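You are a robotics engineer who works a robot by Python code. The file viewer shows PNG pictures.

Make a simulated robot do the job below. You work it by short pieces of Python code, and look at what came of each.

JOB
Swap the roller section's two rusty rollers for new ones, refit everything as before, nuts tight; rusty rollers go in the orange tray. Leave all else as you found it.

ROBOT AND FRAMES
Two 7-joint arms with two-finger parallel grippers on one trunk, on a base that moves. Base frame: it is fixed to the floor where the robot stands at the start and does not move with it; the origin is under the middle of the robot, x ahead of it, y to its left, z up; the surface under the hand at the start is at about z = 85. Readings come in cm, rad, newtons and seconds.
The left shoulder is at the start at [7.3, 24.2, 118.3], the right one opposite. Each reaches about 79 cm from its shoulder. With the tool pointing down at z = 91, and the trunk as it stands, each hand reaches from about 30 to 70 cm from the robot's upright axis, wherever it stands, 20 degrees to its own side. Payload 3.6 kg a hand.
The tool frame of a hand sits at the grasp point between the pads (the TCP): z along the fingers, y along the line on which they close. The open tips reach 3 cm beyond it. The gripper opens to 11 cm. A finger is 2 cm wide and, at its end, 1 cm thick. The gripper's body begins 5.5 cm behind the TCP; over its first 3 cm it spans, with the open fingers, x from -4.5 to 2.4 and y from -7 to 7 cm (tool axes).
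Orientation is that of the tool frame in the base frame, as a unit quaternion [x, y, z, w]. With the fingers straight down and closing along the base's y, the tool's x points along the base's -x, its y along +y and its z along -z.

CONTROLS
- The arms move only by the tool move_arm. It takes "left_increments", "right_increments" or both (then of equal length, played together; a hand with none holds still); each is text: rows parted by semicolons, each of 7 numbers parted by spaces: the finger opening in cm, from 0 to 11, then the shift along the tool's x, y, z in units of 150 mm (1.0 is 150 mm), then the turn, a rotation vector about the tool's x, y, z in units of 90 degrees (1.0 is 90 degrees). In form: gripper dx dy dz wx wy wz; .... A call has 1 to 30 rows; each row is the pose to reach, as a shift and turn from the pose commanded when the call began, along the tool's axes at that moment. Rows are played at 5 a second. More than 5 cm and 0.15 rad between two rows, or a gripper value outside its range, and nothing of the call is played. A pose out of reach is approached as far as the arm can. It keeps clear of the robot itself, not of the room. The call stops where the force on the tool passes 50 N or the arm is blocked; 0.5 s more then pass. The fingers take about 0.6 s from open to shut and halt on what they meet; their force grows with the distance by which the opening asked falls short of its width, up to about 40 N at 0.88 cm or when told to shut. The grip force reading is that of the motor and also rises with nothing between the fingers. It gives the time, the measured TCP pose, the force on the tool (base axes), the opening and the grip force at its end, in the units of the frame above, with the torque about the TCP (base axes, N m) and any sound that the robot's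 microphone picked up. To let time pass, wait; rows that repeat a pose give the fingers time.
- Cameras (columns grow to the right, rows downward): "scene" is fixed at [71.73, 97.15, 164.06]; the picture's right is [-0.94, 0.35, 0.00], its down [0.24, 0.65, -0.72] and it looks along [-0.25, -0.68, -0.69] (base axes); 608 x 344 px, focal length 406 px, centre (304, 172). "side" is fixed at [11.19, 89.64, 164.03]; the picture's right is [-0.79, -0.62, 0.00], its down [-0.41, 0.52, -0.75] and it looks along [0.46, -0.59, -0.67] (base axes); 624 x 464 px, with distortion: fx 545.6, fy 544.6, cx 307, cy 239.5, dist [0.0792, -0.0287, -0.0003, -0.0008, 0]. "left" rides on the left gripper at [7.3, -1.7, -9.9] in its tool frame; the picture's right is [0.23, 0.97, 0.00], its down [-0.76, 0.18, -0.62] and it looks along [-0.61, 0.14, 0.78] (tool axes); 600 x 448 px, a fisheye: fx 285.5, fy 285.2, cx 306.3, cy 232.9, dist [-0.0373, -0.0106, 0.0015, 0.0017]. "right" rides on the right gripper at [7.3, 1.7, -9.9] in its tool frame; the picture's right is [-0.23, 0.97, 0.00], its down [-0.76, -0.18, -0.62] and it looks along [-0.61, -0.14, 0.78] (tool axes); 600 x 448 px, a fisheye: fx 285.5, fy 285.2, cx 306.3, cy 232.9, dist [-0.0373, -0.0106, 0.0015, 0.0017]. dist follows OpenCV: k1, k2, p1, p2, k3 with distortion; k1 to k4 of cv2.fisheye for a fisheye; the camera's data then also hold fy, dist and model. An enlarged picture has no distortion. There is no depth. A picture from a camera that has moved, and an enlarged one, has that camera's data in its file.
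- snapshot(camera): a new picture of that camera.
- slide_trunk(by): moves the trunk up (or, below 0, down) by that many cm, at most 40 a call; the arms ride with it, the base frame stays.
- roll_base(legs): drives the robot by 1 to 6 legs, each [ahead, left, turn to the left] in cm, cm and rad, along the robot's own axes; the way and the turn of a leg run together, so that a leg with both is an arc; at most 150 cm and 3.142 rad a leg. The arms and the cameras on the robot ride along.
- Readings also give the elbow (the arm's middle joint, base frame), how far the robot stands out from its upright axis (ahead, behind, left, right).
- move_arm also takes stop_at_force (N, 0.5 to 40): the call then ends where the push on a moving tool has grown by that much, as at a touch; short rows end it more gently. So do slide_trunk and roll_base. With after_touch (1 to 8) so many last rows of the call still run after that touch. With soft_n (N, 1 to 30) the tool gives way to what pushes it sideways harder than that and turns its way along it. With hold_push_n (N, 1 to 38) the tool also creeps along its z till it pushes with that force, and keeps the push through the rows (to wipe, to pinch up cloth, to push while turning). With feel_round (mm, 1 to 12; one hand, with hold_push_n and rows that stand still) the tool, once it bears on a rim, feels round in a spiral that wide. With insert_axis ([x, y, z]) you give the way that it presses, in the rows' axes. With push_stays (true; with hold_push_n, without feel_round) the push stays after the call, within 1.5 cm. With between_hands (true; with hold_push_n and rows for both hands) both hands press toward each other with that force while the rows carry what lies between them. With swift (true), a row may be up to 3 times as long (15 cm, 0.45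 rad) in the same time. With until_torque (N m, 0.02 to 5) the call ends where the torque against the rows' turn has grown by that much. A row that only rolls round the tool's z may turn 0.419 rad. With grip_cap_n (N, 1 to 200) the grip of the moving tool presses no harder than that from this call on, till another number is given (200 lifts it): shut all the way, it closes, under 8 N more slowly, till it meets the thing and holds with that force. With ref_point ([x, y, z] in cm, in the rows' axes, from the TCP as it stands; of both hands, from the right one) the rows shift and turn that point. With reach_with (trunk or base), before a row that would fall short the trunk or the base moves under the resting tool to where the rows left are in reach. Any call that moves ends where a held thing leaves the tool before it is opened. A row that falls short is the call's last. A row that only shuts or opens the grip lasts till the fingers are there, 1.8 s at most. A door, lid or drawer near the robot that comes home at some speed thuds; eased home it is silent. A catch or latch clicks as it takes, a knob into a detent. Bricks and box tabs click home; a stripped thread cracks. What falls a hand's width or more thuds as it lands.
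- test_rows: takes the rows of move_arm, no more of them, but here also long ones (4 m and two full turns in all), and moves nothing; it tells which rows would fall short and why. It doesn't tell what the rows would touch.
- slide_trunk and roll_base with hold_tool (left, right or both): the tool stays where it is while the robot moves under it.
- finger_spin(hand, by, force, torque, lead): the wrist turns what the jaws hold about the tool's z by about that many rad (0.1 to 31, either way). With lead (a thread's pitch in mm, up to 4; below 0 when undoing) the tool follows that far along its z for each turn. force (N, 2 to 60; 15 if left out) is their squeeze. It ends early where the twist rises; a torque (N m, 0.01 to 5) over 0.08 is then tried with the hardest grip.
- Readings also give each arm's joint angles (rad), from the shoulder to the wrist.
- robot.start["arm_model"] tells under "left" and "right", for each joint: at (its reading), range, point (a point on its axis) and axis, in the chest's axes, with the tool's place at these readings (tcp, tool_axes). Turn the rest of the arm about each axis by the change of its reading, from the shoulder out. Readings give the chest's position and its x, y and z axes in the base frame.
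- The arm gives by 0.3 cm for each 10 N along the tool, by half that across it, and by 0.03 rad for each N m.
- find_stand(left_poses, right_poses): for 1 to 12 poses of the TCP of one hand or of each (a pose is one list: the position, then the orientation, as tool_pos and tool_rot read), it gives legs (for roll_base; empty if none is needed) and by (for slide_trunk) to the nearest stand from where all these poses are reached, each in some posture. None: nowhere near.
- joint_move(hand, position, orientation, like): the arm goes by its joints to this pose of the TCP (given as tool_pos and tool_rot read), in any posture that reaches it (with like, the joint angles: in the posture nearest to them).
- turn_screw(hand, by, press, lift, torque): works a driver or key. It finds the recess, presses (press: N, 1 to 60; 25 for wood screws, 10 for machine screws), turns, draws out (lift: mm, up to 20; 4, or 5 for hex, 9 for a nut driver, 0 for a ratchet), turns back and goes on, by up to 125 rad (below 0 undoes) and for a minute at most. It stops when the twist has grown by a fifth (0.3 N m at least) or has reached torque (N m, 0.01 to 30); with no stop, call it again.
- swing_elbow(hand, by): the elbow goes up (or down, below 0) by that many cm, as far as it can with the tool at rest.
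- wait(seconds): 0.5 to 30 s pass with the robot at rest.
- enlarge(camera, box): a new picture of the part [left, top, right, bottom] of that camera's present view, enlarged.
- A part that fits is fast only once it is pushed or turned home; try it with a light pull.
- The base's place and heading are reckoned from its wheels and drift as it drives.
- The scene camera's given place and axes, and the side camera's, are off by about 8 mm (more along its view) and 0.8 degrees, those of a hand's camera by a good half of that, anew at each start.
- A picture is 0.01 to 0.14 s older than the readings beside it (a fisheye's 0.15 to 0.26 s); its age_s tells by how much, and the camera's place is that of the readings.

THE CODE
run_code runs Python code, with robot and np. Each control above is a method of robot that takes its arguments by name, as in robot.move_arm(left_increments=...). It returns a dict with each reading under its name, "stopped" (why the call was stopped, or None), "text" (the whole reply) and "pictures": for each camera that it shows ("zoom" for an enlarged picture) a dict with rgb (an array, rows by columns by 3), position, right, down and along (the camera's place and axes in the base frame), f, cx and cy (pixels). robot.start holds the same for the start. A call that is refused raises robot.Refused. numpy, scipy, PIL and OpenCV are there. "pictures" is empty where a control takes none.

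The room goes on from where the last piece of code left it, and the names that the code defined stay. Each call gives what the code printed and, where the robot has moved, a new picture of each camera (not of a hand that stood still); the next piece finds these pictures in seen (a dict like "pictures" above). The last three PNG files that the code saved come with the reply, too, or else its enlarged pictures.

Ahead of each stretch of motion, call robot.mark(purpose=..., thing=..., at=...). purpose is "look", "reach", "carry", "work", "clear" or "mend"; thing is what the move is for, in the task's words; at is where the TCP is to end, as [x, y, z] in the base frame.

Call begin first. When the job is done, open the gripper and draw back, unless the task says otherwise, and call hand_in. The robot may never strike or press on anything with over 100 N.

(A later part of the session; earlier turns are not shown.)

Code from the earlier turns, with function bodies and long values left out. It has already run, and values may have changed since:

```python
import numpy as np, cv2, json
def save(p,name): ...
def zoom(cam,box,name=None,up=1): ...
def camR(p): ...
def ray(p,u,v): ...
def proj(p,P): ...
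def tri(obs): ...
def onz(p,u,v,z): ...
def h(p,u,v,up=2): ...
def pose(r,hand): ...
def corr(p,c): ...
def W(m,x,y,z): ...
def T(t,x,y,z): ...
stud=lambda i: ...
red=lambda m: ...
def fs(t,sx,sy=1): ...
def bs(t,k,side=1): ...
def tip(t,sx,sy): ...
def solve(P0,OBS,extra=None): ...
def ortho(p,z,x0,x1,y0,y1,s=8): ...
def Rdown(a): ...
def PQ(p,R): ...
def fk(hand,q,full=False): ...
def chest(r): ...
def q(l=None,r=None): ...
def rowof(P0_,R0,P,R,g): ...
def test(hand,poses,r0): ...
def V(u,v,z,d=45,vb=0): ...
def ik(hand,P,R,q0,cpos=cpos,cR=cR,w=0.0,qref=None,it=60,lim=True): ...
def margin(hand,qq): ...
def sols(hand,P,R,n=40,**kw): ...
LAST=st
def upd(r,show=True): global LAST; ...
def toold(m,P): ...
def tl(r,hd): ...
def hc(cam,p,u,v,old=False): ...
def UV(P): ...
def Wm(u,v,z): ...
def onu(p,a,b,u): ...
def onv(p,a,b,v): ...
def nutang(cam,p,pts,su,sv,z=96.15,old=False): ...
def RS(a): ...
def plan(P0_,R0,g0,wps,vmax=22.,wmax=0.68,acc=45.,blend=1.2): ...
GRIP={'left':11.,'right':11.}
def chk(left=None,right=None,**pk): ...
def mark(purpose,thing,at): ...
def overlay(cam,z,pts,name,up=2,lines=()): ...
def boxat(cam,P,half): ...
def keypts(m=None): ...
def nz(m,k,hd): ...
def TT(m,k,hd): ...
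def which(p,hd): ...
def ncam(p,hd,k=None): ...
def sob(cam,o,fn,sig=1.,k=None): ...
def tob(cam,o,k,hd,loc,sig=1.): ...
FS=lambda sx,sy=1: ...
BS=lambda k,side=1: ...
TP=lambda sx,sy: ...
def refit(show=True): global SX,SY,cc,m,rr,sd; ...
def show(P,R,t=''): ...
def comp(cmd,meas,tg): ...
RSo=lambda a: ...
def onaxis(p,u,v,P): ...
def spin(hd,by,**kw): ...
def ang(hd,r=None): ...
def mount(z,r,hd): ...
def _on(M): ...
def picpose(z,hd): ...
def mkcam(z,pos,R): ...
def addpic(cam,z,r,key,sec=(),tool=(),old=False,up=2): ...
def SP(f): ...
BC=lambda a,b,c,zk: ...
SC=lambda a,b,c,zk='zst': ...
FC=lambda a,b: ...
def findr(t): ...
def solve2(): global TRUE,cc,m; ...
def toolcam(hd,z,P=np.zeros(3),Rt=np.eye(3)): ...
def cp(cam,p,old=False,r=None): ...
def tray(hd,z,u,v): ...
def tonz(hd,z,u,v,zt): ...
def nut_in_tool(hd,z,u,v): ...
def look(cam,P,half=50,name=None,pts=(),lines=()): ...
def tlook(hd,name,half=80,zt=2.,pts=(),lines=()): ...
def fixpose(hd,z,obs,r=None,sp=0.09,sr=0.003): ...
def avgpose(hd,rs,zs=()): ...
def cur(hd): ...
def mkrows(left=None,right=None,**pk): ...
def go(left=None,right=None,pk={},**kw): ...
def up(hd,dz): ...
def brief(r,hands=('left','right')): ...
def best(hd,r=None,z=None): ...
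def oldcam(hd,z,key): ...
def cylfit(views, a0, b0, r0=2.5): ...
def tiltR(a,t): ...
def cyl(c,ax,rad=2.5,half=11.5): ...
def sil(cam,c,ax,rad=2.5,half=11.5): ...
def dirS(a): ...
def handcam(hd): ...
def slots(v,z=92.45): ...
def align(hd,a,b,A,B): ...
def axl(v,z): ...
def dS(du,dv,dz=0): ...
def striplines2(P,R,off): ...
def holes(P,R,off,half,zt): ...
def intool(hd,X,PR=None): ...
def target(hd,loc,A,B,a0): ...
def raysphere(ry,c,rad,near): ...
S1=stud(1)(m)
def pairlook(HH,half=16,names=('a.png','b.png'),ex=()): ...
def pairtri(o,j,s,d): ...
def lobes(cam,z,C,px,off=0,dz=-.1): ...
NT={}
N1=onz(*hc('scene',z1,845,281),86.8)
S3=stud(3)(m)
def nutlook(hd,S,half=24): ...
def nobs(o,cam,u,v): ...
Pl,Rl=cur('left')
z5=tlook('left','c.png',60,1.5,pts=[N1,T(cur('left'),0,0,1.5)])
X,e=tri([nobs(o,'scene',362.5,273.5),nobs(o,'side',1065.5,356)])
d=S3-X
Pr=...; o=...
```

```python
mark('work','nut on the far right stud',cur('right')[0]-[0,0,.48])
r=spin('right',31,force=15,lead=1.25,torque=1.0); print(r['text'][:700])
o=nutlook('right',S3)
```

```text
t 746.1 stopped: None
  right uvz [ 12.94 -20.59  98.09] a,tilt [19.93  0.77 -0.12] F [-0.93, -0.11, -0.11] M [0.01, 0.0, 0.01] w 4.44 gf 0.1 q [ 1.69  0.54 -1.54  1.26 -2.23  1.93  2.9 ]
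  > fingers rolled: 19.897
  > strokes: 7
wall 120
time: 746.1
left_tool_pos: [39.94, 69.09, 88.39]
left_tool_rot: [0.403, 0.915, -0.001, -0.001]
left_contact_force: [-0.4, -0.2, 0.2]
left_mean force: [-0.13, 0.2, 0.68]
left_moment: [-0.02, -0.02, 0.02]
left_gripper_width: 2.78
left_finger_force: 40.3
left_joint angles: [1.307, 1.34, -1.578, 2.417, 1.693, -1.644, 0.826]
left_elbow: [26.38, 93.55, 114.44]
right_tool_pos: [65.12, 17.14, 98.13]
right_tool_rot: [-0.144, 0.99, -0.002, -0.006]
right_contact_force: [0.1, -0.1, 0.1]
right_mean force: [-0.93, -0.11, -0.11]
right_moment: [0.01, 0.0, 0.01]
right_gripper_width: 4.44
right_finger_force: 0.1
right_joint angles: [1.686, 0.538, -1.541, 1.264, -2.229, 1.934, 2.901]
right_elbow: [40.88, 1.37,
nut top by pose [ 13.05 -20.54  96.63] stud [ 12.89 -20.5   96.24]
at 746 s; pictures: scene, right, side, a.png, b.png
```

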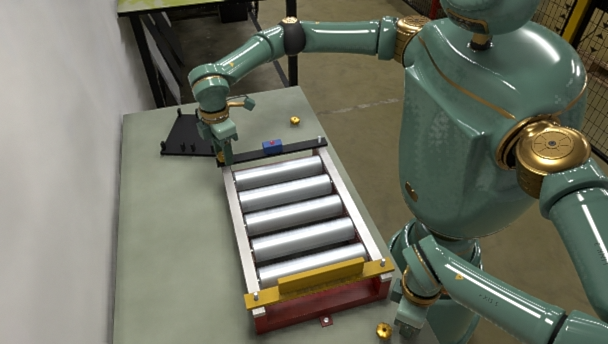

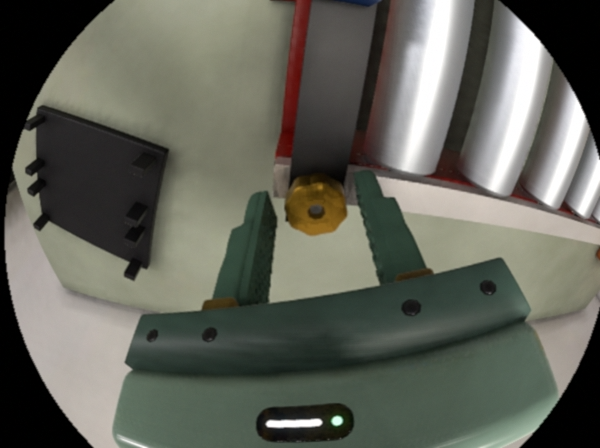

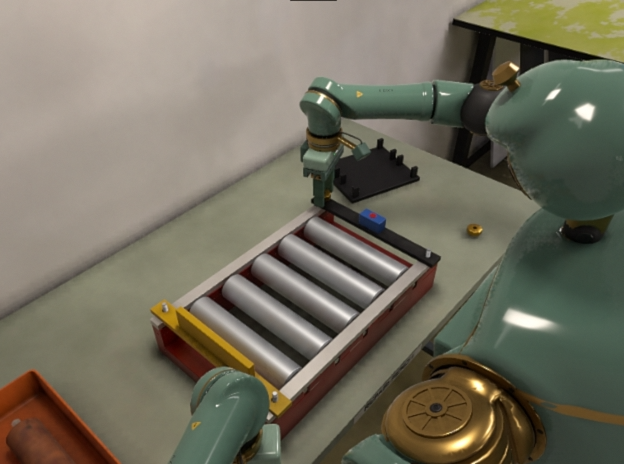

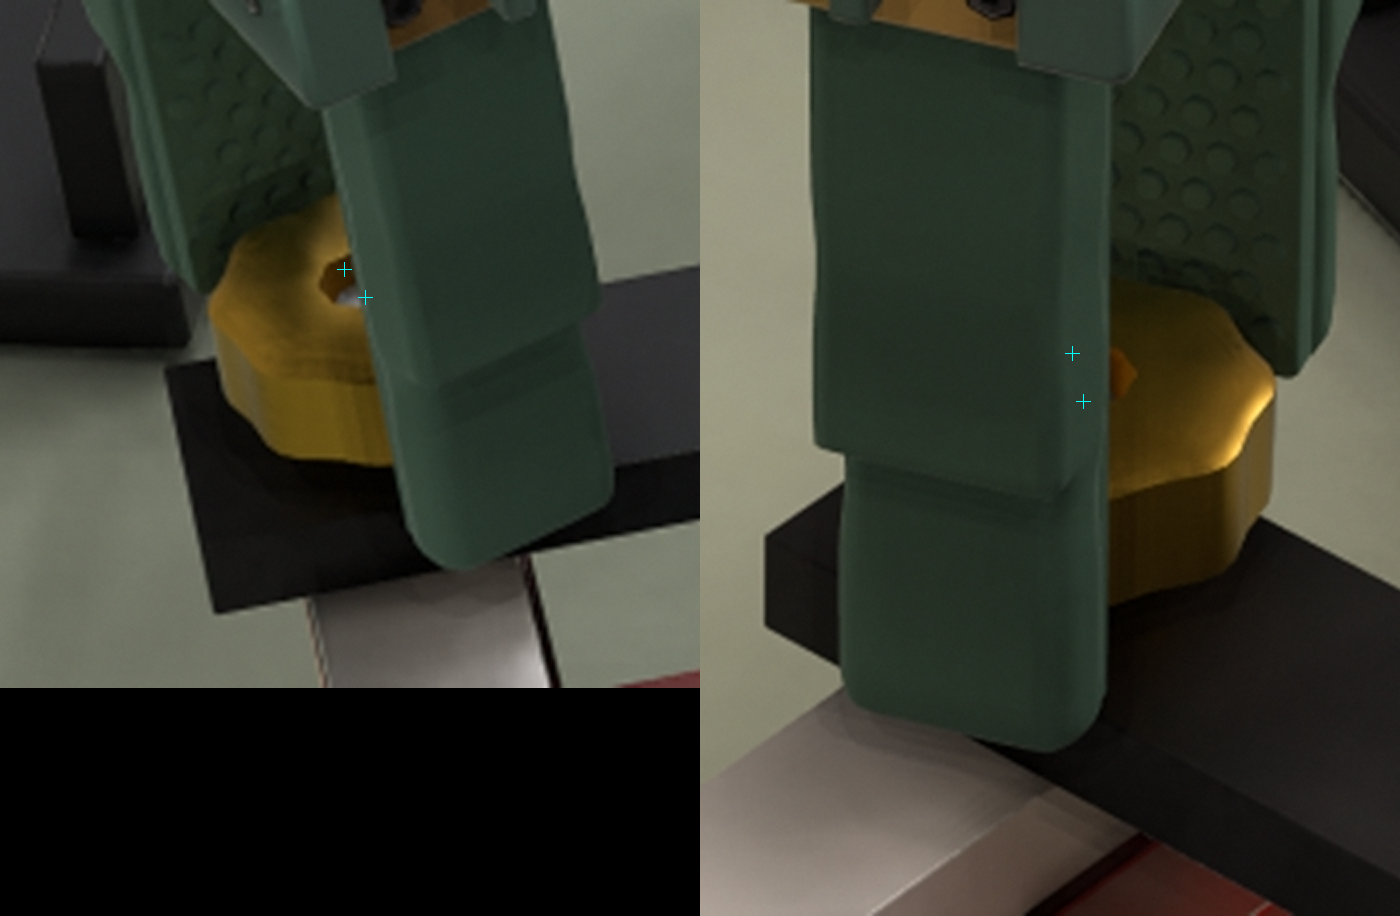

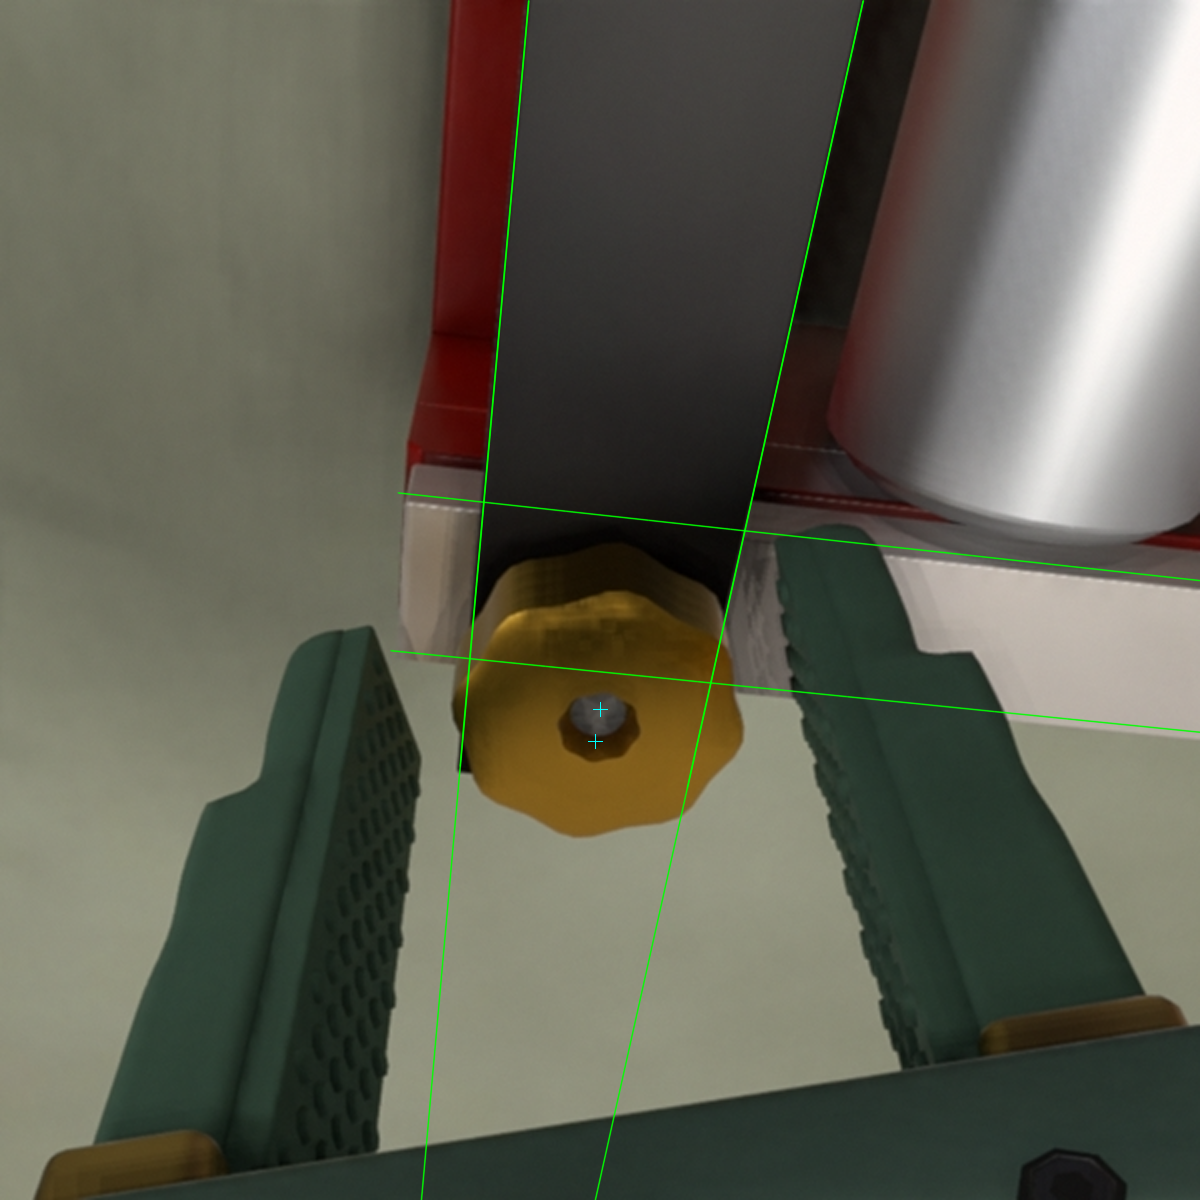

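```python
r=spin('right',12,force=15,lead=1.25,torque=1.0); print(r['text'][700:])
o=nutlook('right',S3)
```

```text
t 794.4 stopped: None
  right uvz [ 12.97 -20.49  98.06] a,tilt [52.07  0.4   0.31] F [-0.42, 0.14, 0.26] M [0.03, 0.0, 0.0] w 4.44 gf 0.1 q [ 1.73  0.54 -1.61  1.26 -2.15  1.87  2.37]
  > fingers rolled: 12.008
  > strokes: 5
wall 86
trunk travel left (down, up): [-29.7, 46.6]
robot x, y, heading: [7.21, 40.65, -0.047]
stands out: [65.0, 28.5, 60.2, 44.4]
chest position: [12.74, 40.36, 118.33]
chest axes: [[0.9874, -0.0485, -0.1505], [0.0491, 0.9988, -0.0001], [0.1503, -0.0073, 0.9886]]
fingers rolled: 12.008
strokes: 5
nut top by pose [ 13.03 -20.38  96.6 ] stud [ 12.89 -20.5   96.24]
at 794 s; pictures: scene, right, side, a.png, b.png
```

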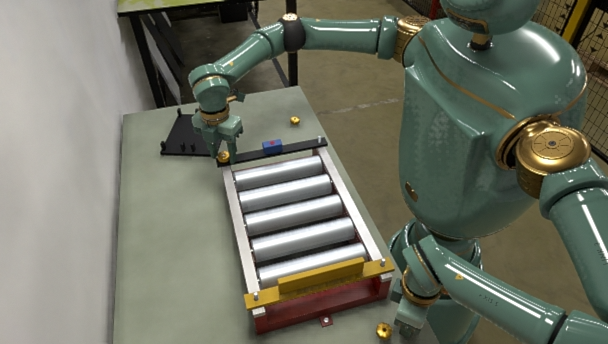

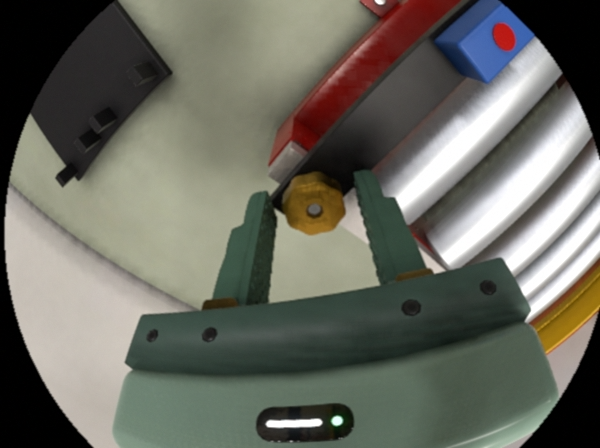

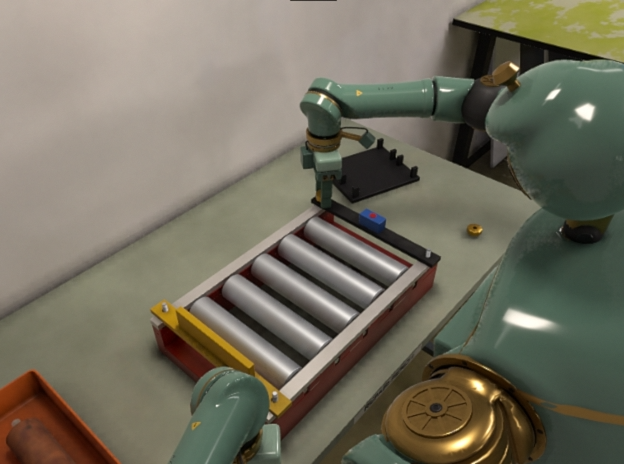

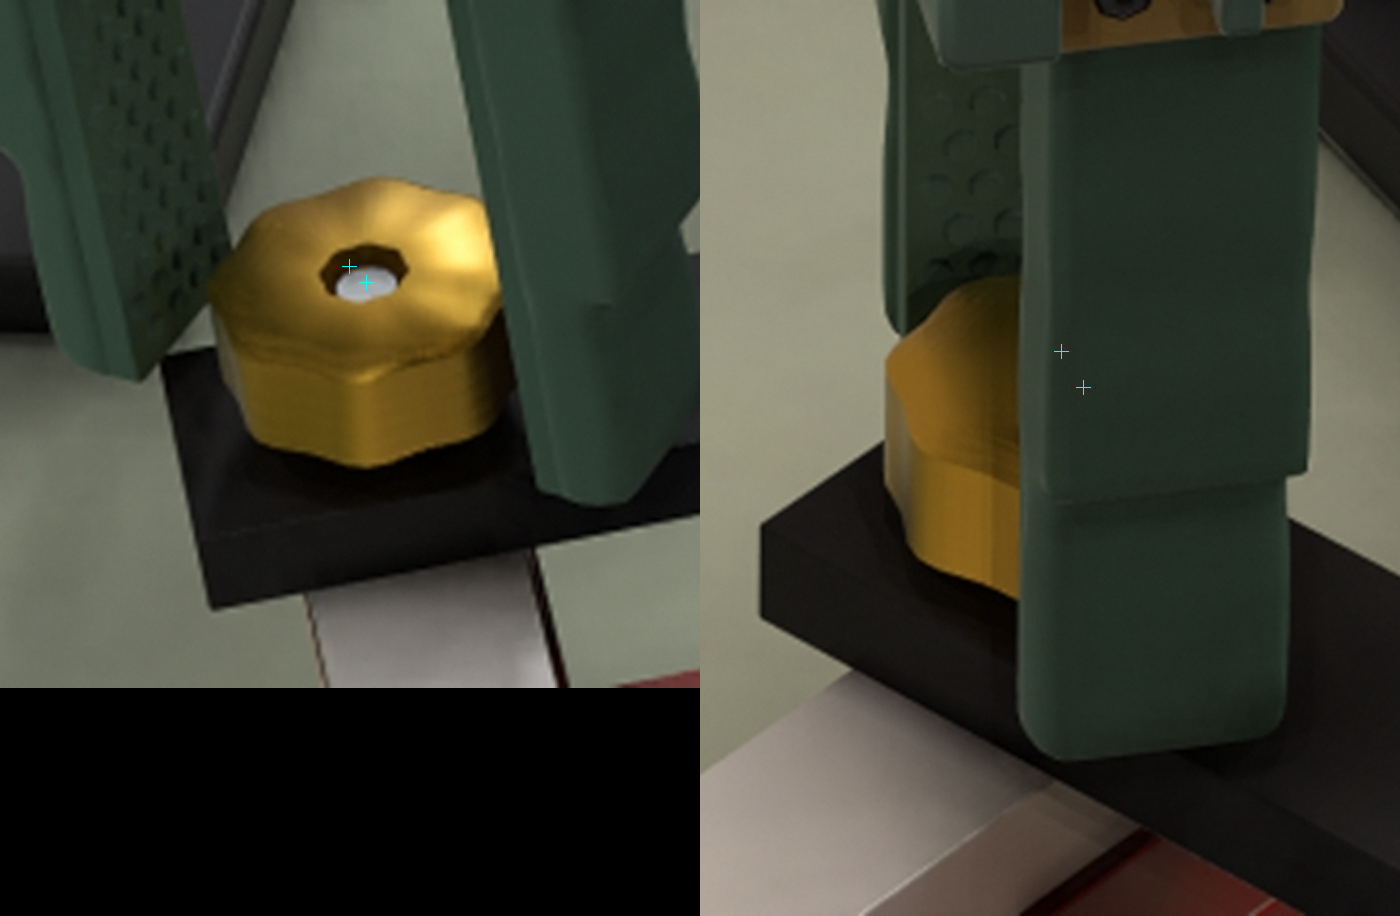

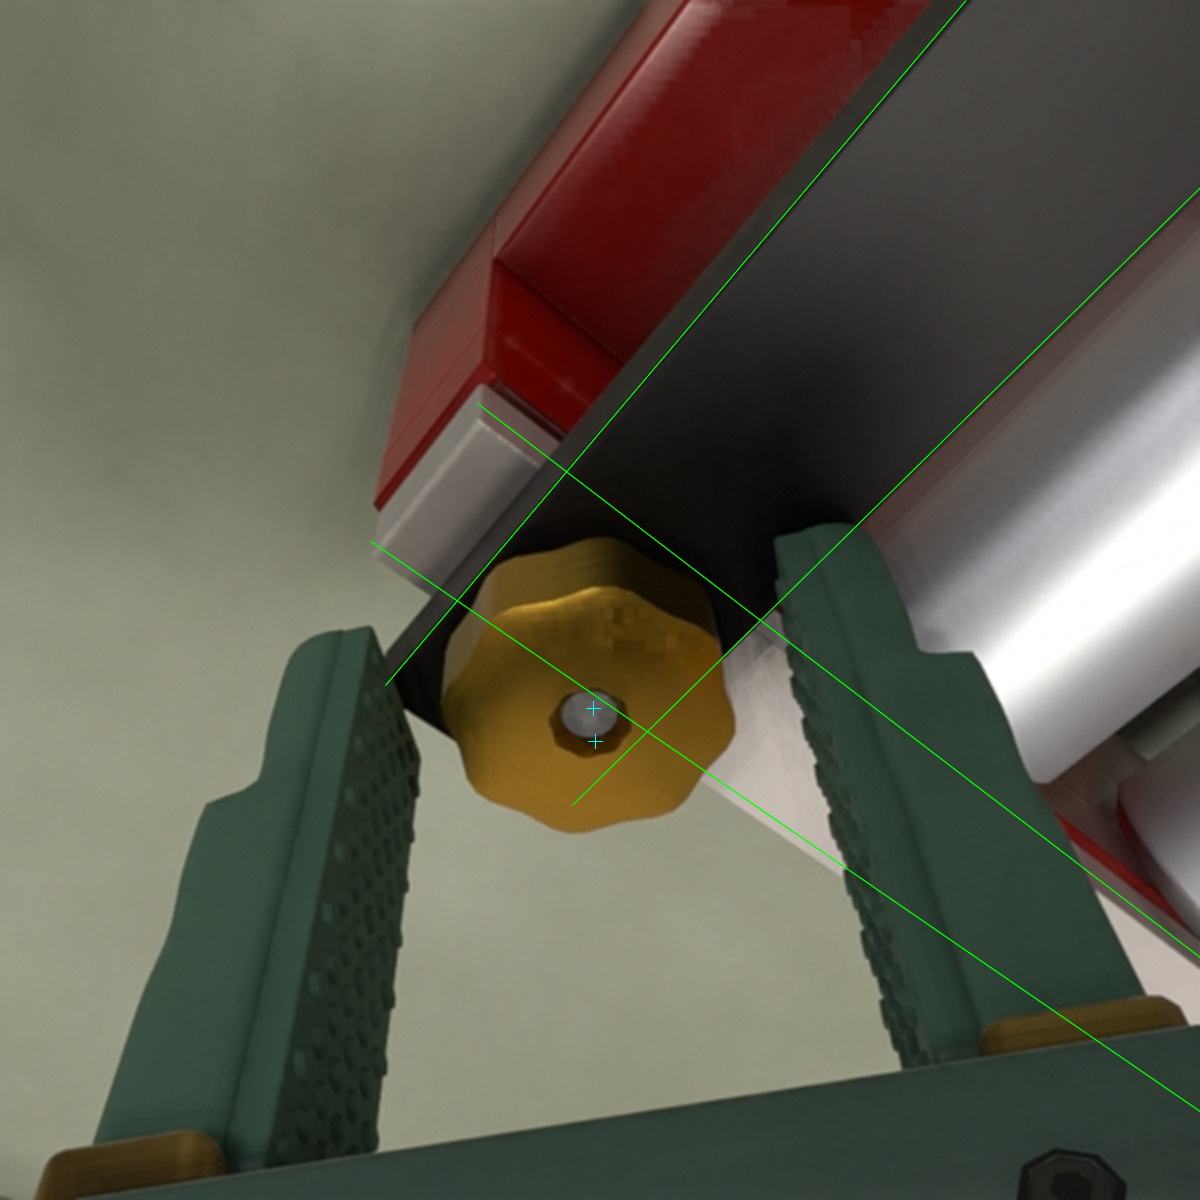

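```python
print(LAST["right joints allow a turn about the tool's z of"])
Pr,Rr=cur('right')
mark('work','nut on the far right stud',Pr)
r=go(None,[dict(g=0,hold=3)])
def roll(hd,a,n,tq,g=0):
    r=upd(robot.move_arm(**{hd+'_increments':';'.join(f'{g} 0 0 0 0 0 {a*(i+1)/n/(np.pi/2):.5f}' for i in range(n))},until_torque=tq),False); brief(r,(hd,)); return r
r=roll('right',.4,8,.7)
z5=tlook('right','c.png',60,1.5)
```

```text
Traceback (most recent call last):
  File "code104", line 1, in <module>
    print(LAST["right joints allow a turn about the tool's z of"])
          ~~~~^^^^^^^^^^^^^^^^^^^^^^^^^^^^^^^^^^^^^^^^^^^^^^^^^^^
KeyError: "right joints allow a turn about the tool's z of"
at 794 s; pictures: none, as the robot has not moved
```

```python
am=robot.start['arm_model']['right']
print(type(am), am.keys() if isinstance(am,dict) else len(am))
try: print([j['range'] for j in am['joints']])
except Exception as e: print(am)
print(LAST['right_joint angles'])
print(robot.test_rows(right_increments='4.44 0 0 0 0 0 0.15;4.44 0 0 0 0 0 0.26;4.44 0 0 0 0 0 0.35;4.44 0 0 0 0 0 0.5')['text'])
```

```text
<class 'dict'> dict_keys(['at', 'range', 'point', 'axis', 'slides', 'tcp', 'tool_axes'])
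{'at': [2.13942, 0.14835, -1.6996, 1.44548, -1.76243, 1.90154, -2.48448], 'range': [[-1.15192, 2.96706], [-0.40143, 2.56563], [-2.56563, 2.56563], [0.03491, 2.51327], [-2.86234, 2.86234], [-2.86234, 2.86234], [-3.00197, 3.00197]], 'point': [[1.94, -17.39, 0.02], [1.94, -24.2, 0.02], [9.74, -25.58, 5.0], [28.5, -25.95, 16.56], [33.56, -17.94, 18.46], [39.35, 0.76, 19.2], [40.16, 0.76, 13.76]], 'axis': [[0.0, -1.0, -0.0002], [0.5389, 0.0002, -0.8424], [0.8331, -0.148, 0.5329], [-0.5184, 0.1268, 0.8457], [0.2954, 0.9546, 0.0379], [-0.4489, 0.6856, -0.5731], [0.1486, 0.0002, -0.9889]], 'slides': [False, False, False, False, False, False, False], 'tcp': [42.17, 0.76, 0.41], 'tool_axes': [[-0.9889, -0.0003, -0.1486], [-0.0003, 1.0, 0.0002], [0.1486, 0.0002, -0.9889]]}
[1.726, 0.538, -1.613, 1.265, -2.147, 1.869, 2.374]
every row is in reach
at 794 s; pictures: scene, side
```

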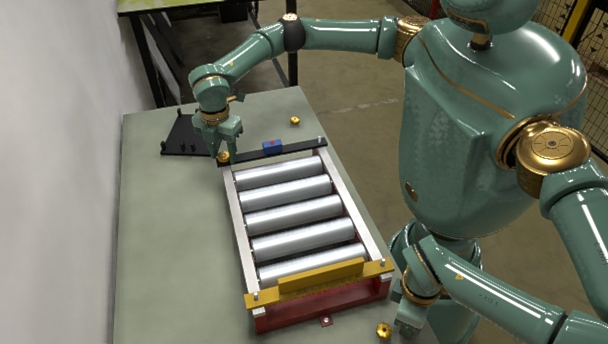

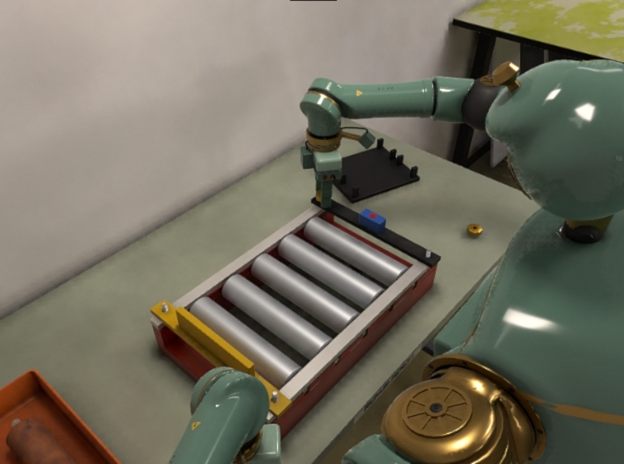

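```python
Pr,Rr=cur('right')
mark('work','nut on the far right stud',Pr)
r=go(None,[dict(g=0,hold=3)])
z4=tlook('right','b.png',60,1.5)
def roll(hd,a,n,tq,g=0):
    r=upd(robot.move_arm(**{hd+'_increments':';'.join(f'{g} 0 0 0 0 0 {a*(i+1)/n/(np.pi/2):.5f}' for i in range(n))},until_torque=tq),False); brief(r,(hd,)); return r
r=roll('right',.4,8,.8)
z5=tlook('right','c.png',60,1.5)
```

```text
3 rows
t 795.4 stopped: None
  right uvz [ 12.96 -20.53  98.05] a,tilt [52.13  0.47  0.3 ] F [-1.04, 0.67, 0.18] M [-0.17, -0.02, -0.04] w 2.79 gf 39.7 q [ 1.73  0.54 -1.61  1.26 -2.15  1.87  2.37]
t 797.6 stopped: stopped in row 5 (right hand): the torque grew by the amount asked; the commanded pose is now the measured one
  right uvz [ 12.94 -20.47  98.04] a,tilt [41.6   0.56  0.24] F [-2.1, 0.1, 0.6] M [0.04, -0.01, -0.13] w 2.79 gf 39.9 q [ 1.71  0.54 -1.59  1.26 -2.17  1.89  2.55]
  > stopped in row 5 (right hand): the torque grew by the amount asked; the commanded pose is now the measured one
at 798 s; pictures: scene, right, side, b.png, c.png
```

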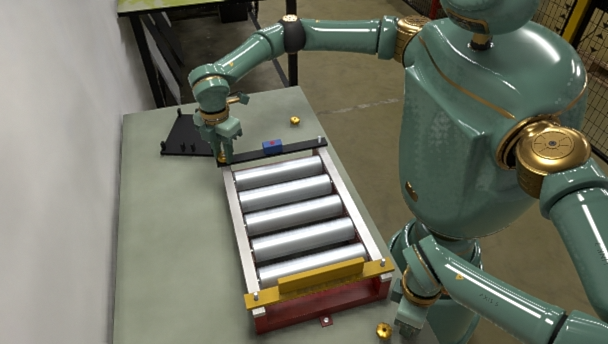

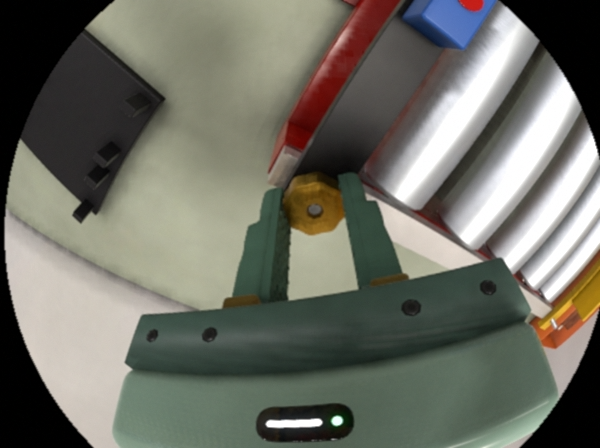

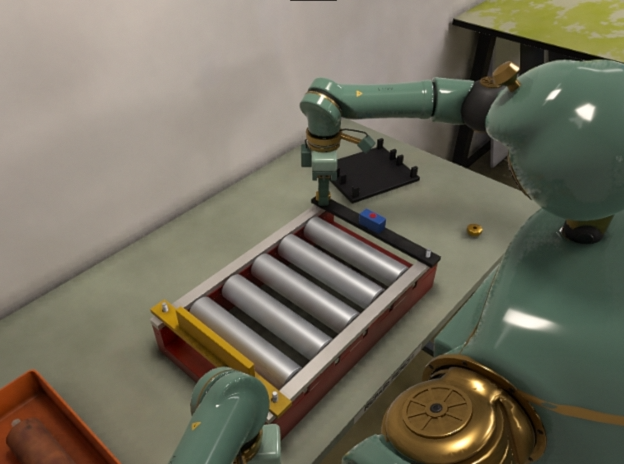

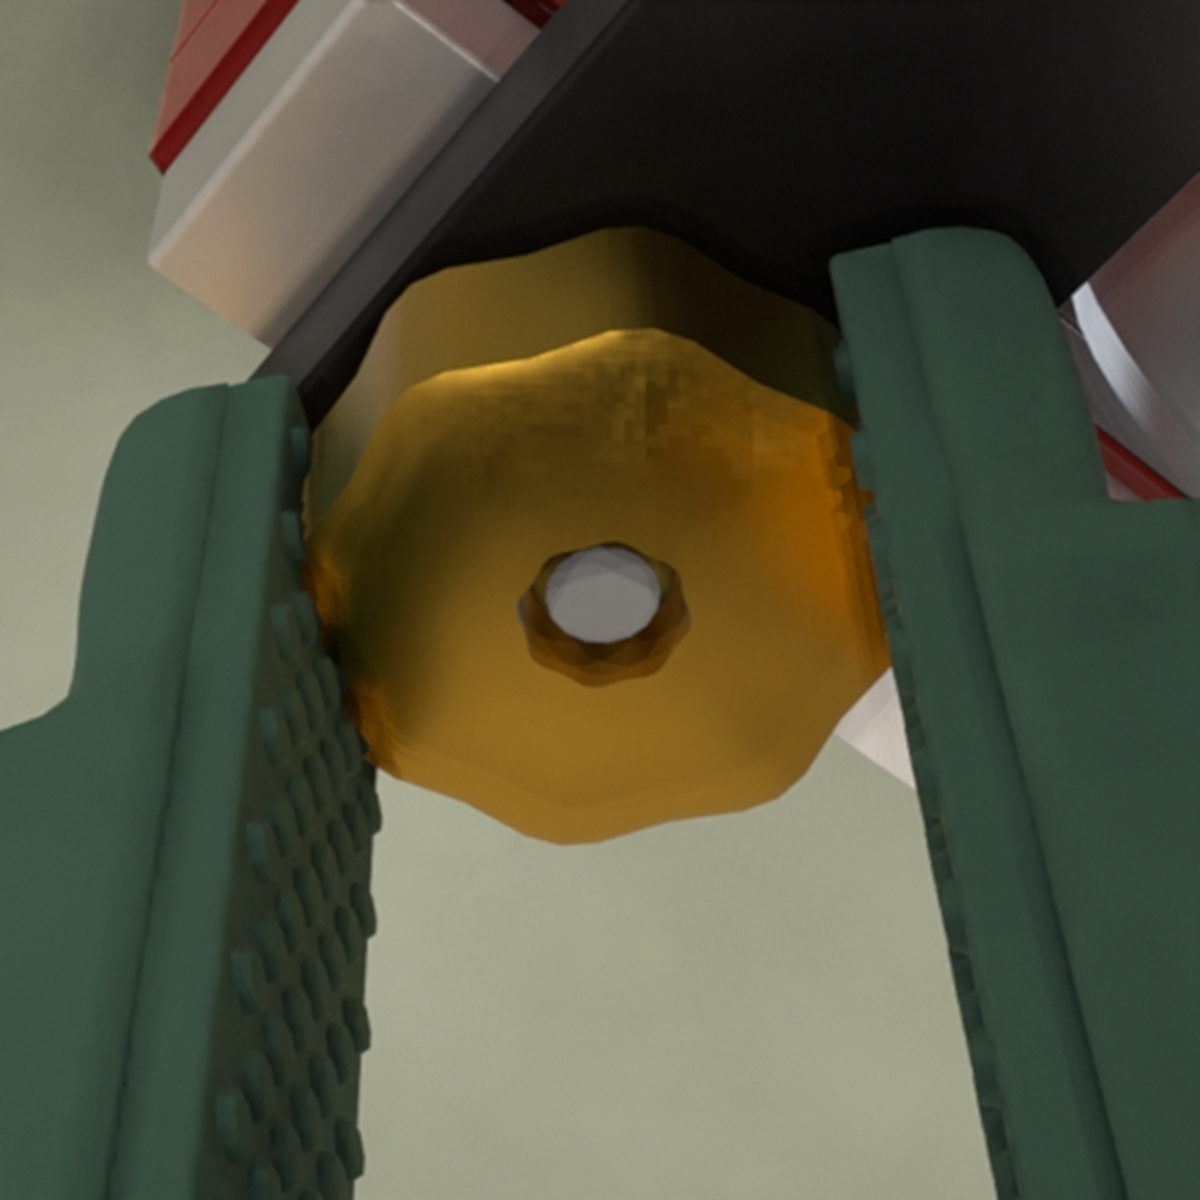

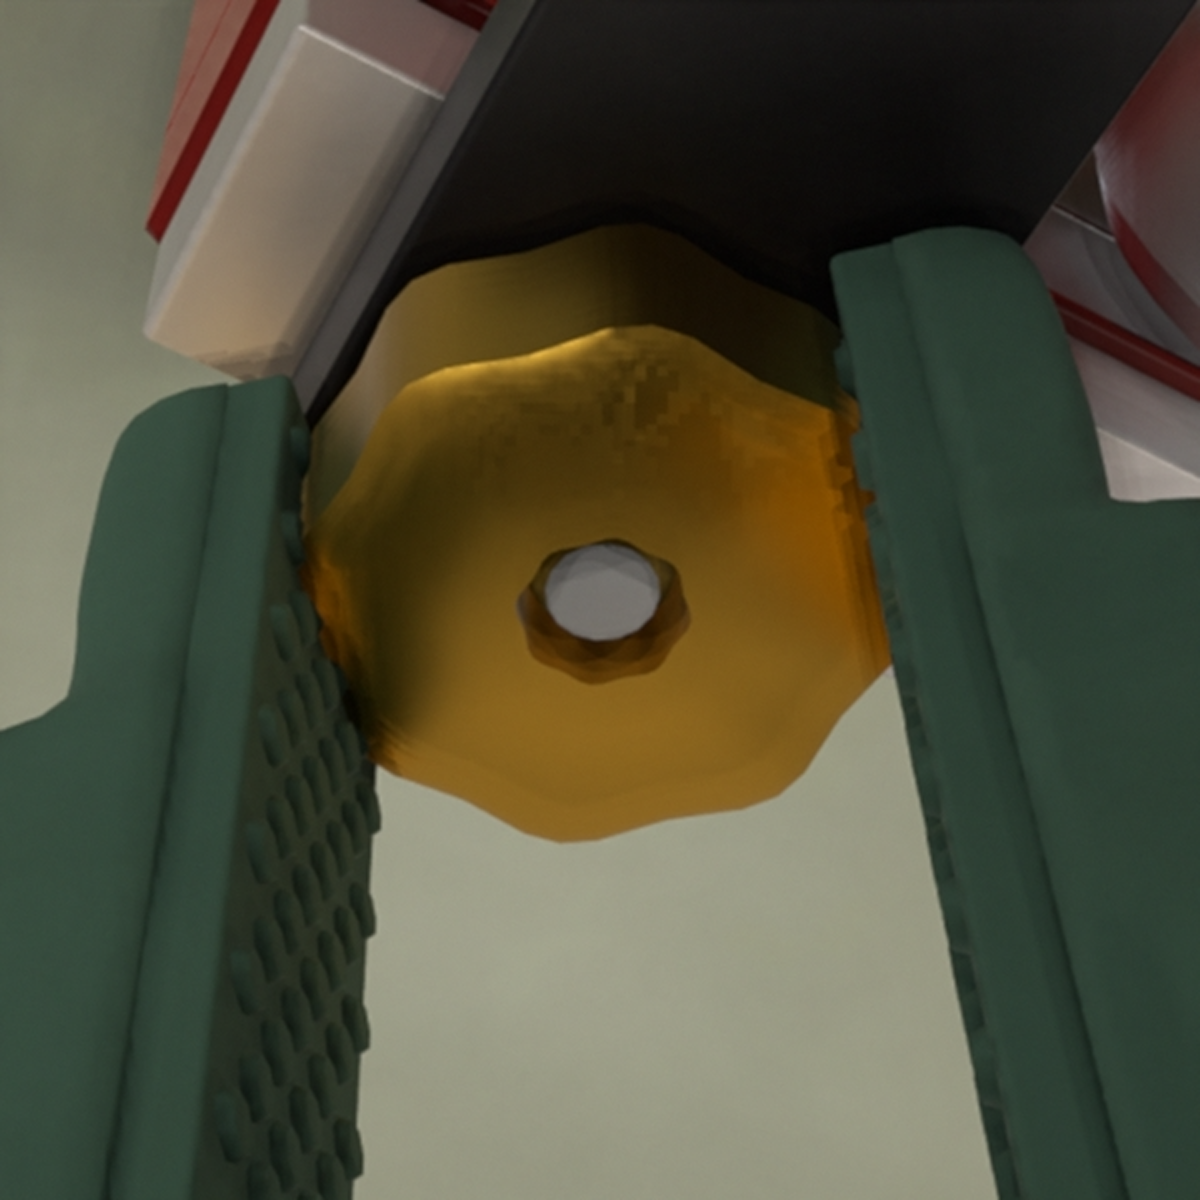

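```python
a0=ang('right')
r=upd(robot.move_arm(right_increments=';'.join(f'0 0 0 0 0 0 {a/(np.pi/2):.5f}' for a in (.02,.04,.05,.05)),until_torque=1.1),False); brief(r,('right',))
print(a0,ang('right'))
z5=tlook('right','c.png',60,1.5)
```

```text
t 798.9 stopped: None
  right uvz [ 12.96 -20.53  98.08] a,tilt [40.36  0.54  0.31] F [-2.1, 0.8, 0.0] M [-0.09, -0.18, 0.66] w 2.81 gf 39.8 q [ 1.71  0.54 -1.59  1.26 -2.17  1.89  2.57]
41.62840402234452 40.32473569519244
at 799 s; pictures: scene, side, c.png
```

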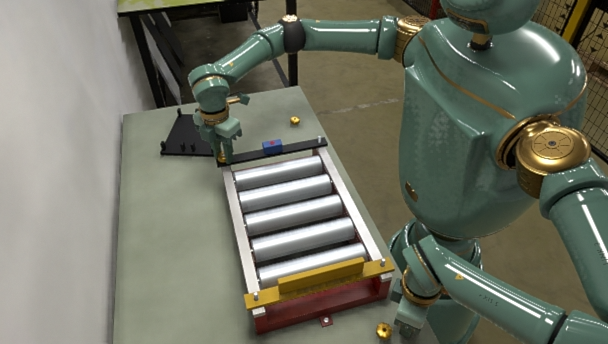

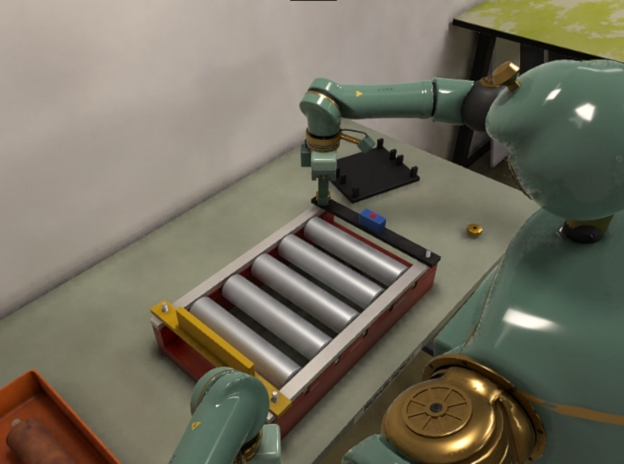

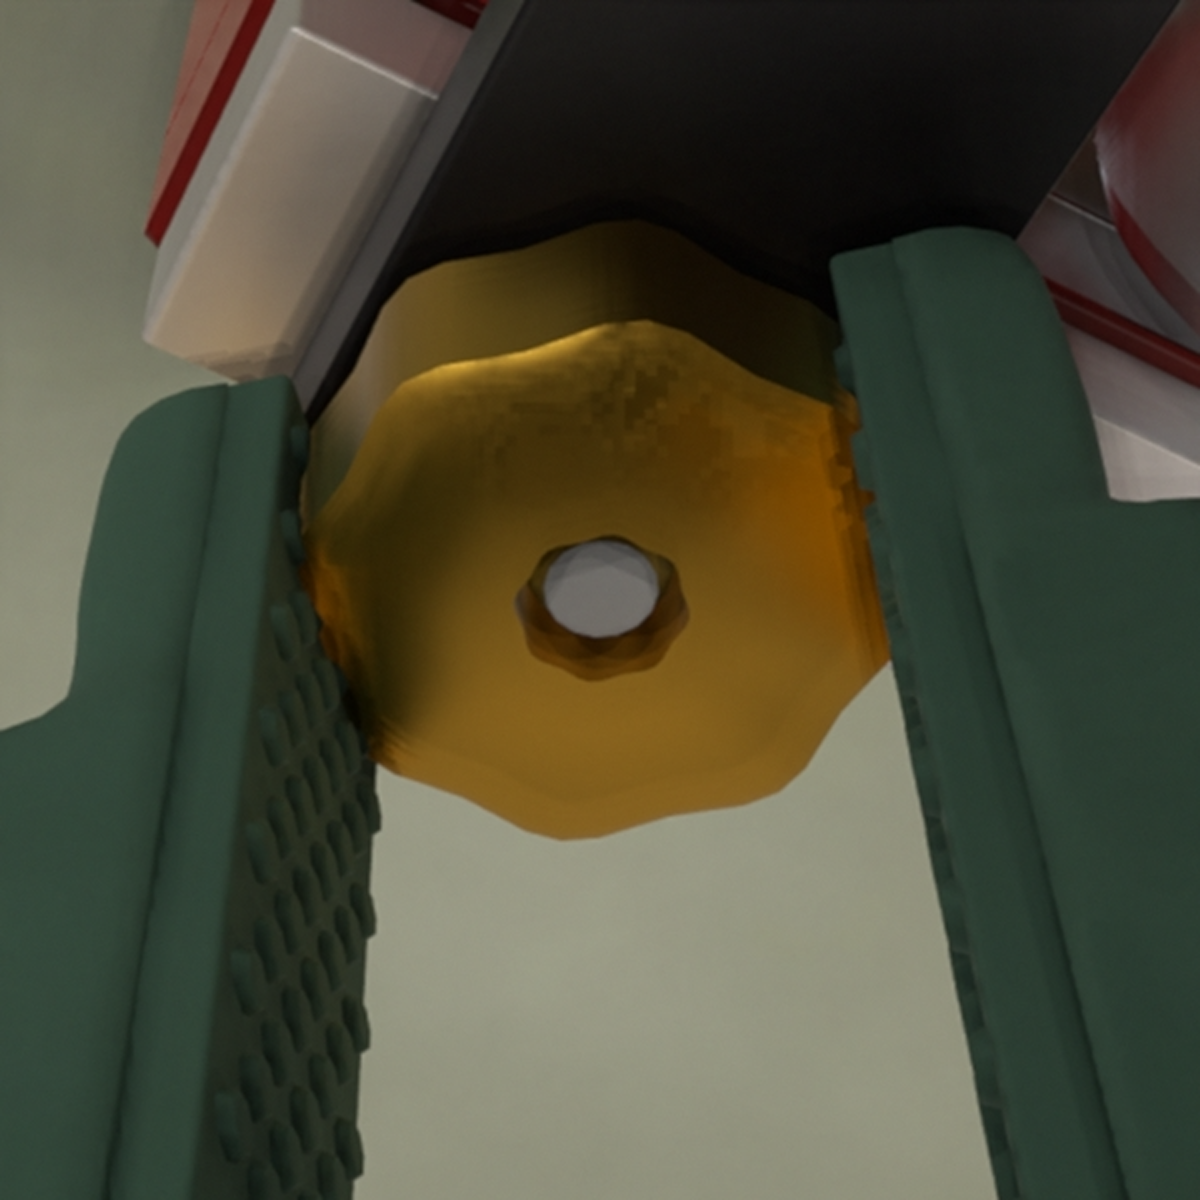

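```python
Pl,Rl=cur('left')
Rt=RS(-44.3); Pt=np.r_[S1[:2],96.24+.6+1.82]-Rt@NT['left']
wl=[dict(p=Pl+[0,0,3],v=8),dict(p=Pl+dS(0,0,13.2)),dict(p=Pt+[0,0,1.6],R=Rt),dict(p=Pt,v=3)]
GRIP['right']=0
chk(wl,None,blend=.8)
mark('carry','nut for the near left stud',Pt)
r=go(wl,[dict(g=4.4,hold=3)],pk=dict(blend=.8))
o=nutlook('left',S1,30)
```

```text
11 rows: every row is in reach
11 rows
t 801.4 stopped: None
  left uvz [-12.96  20.57 100.16] a,tilt [-44.25   0.04  -0.12] F [0.2, -0.3, -0.6] M [0.01, 0.0, 0.03] w 2.78 gf 40.1 q [ 1.66  0.99 -1.45  2.44  2.27 -2.01  1.33]
  right uvz [ 12.98 -20.47  98.  ] a,tilt [38.87  0.63  0.27] F [-0.2, 0.7, -1.3] M [-0.04, -0.01, 0.01] w 4.44 gf 0.0 q [ 1.71  0.54 -1.59  1.26 -2.17  1.89  2.59]
nut top by pose [-12.96  20.55  98.61] stud [-12.89  20.5   96.24]
at 801 s; pictures: scene, right, left, side, a.png, b.png
```

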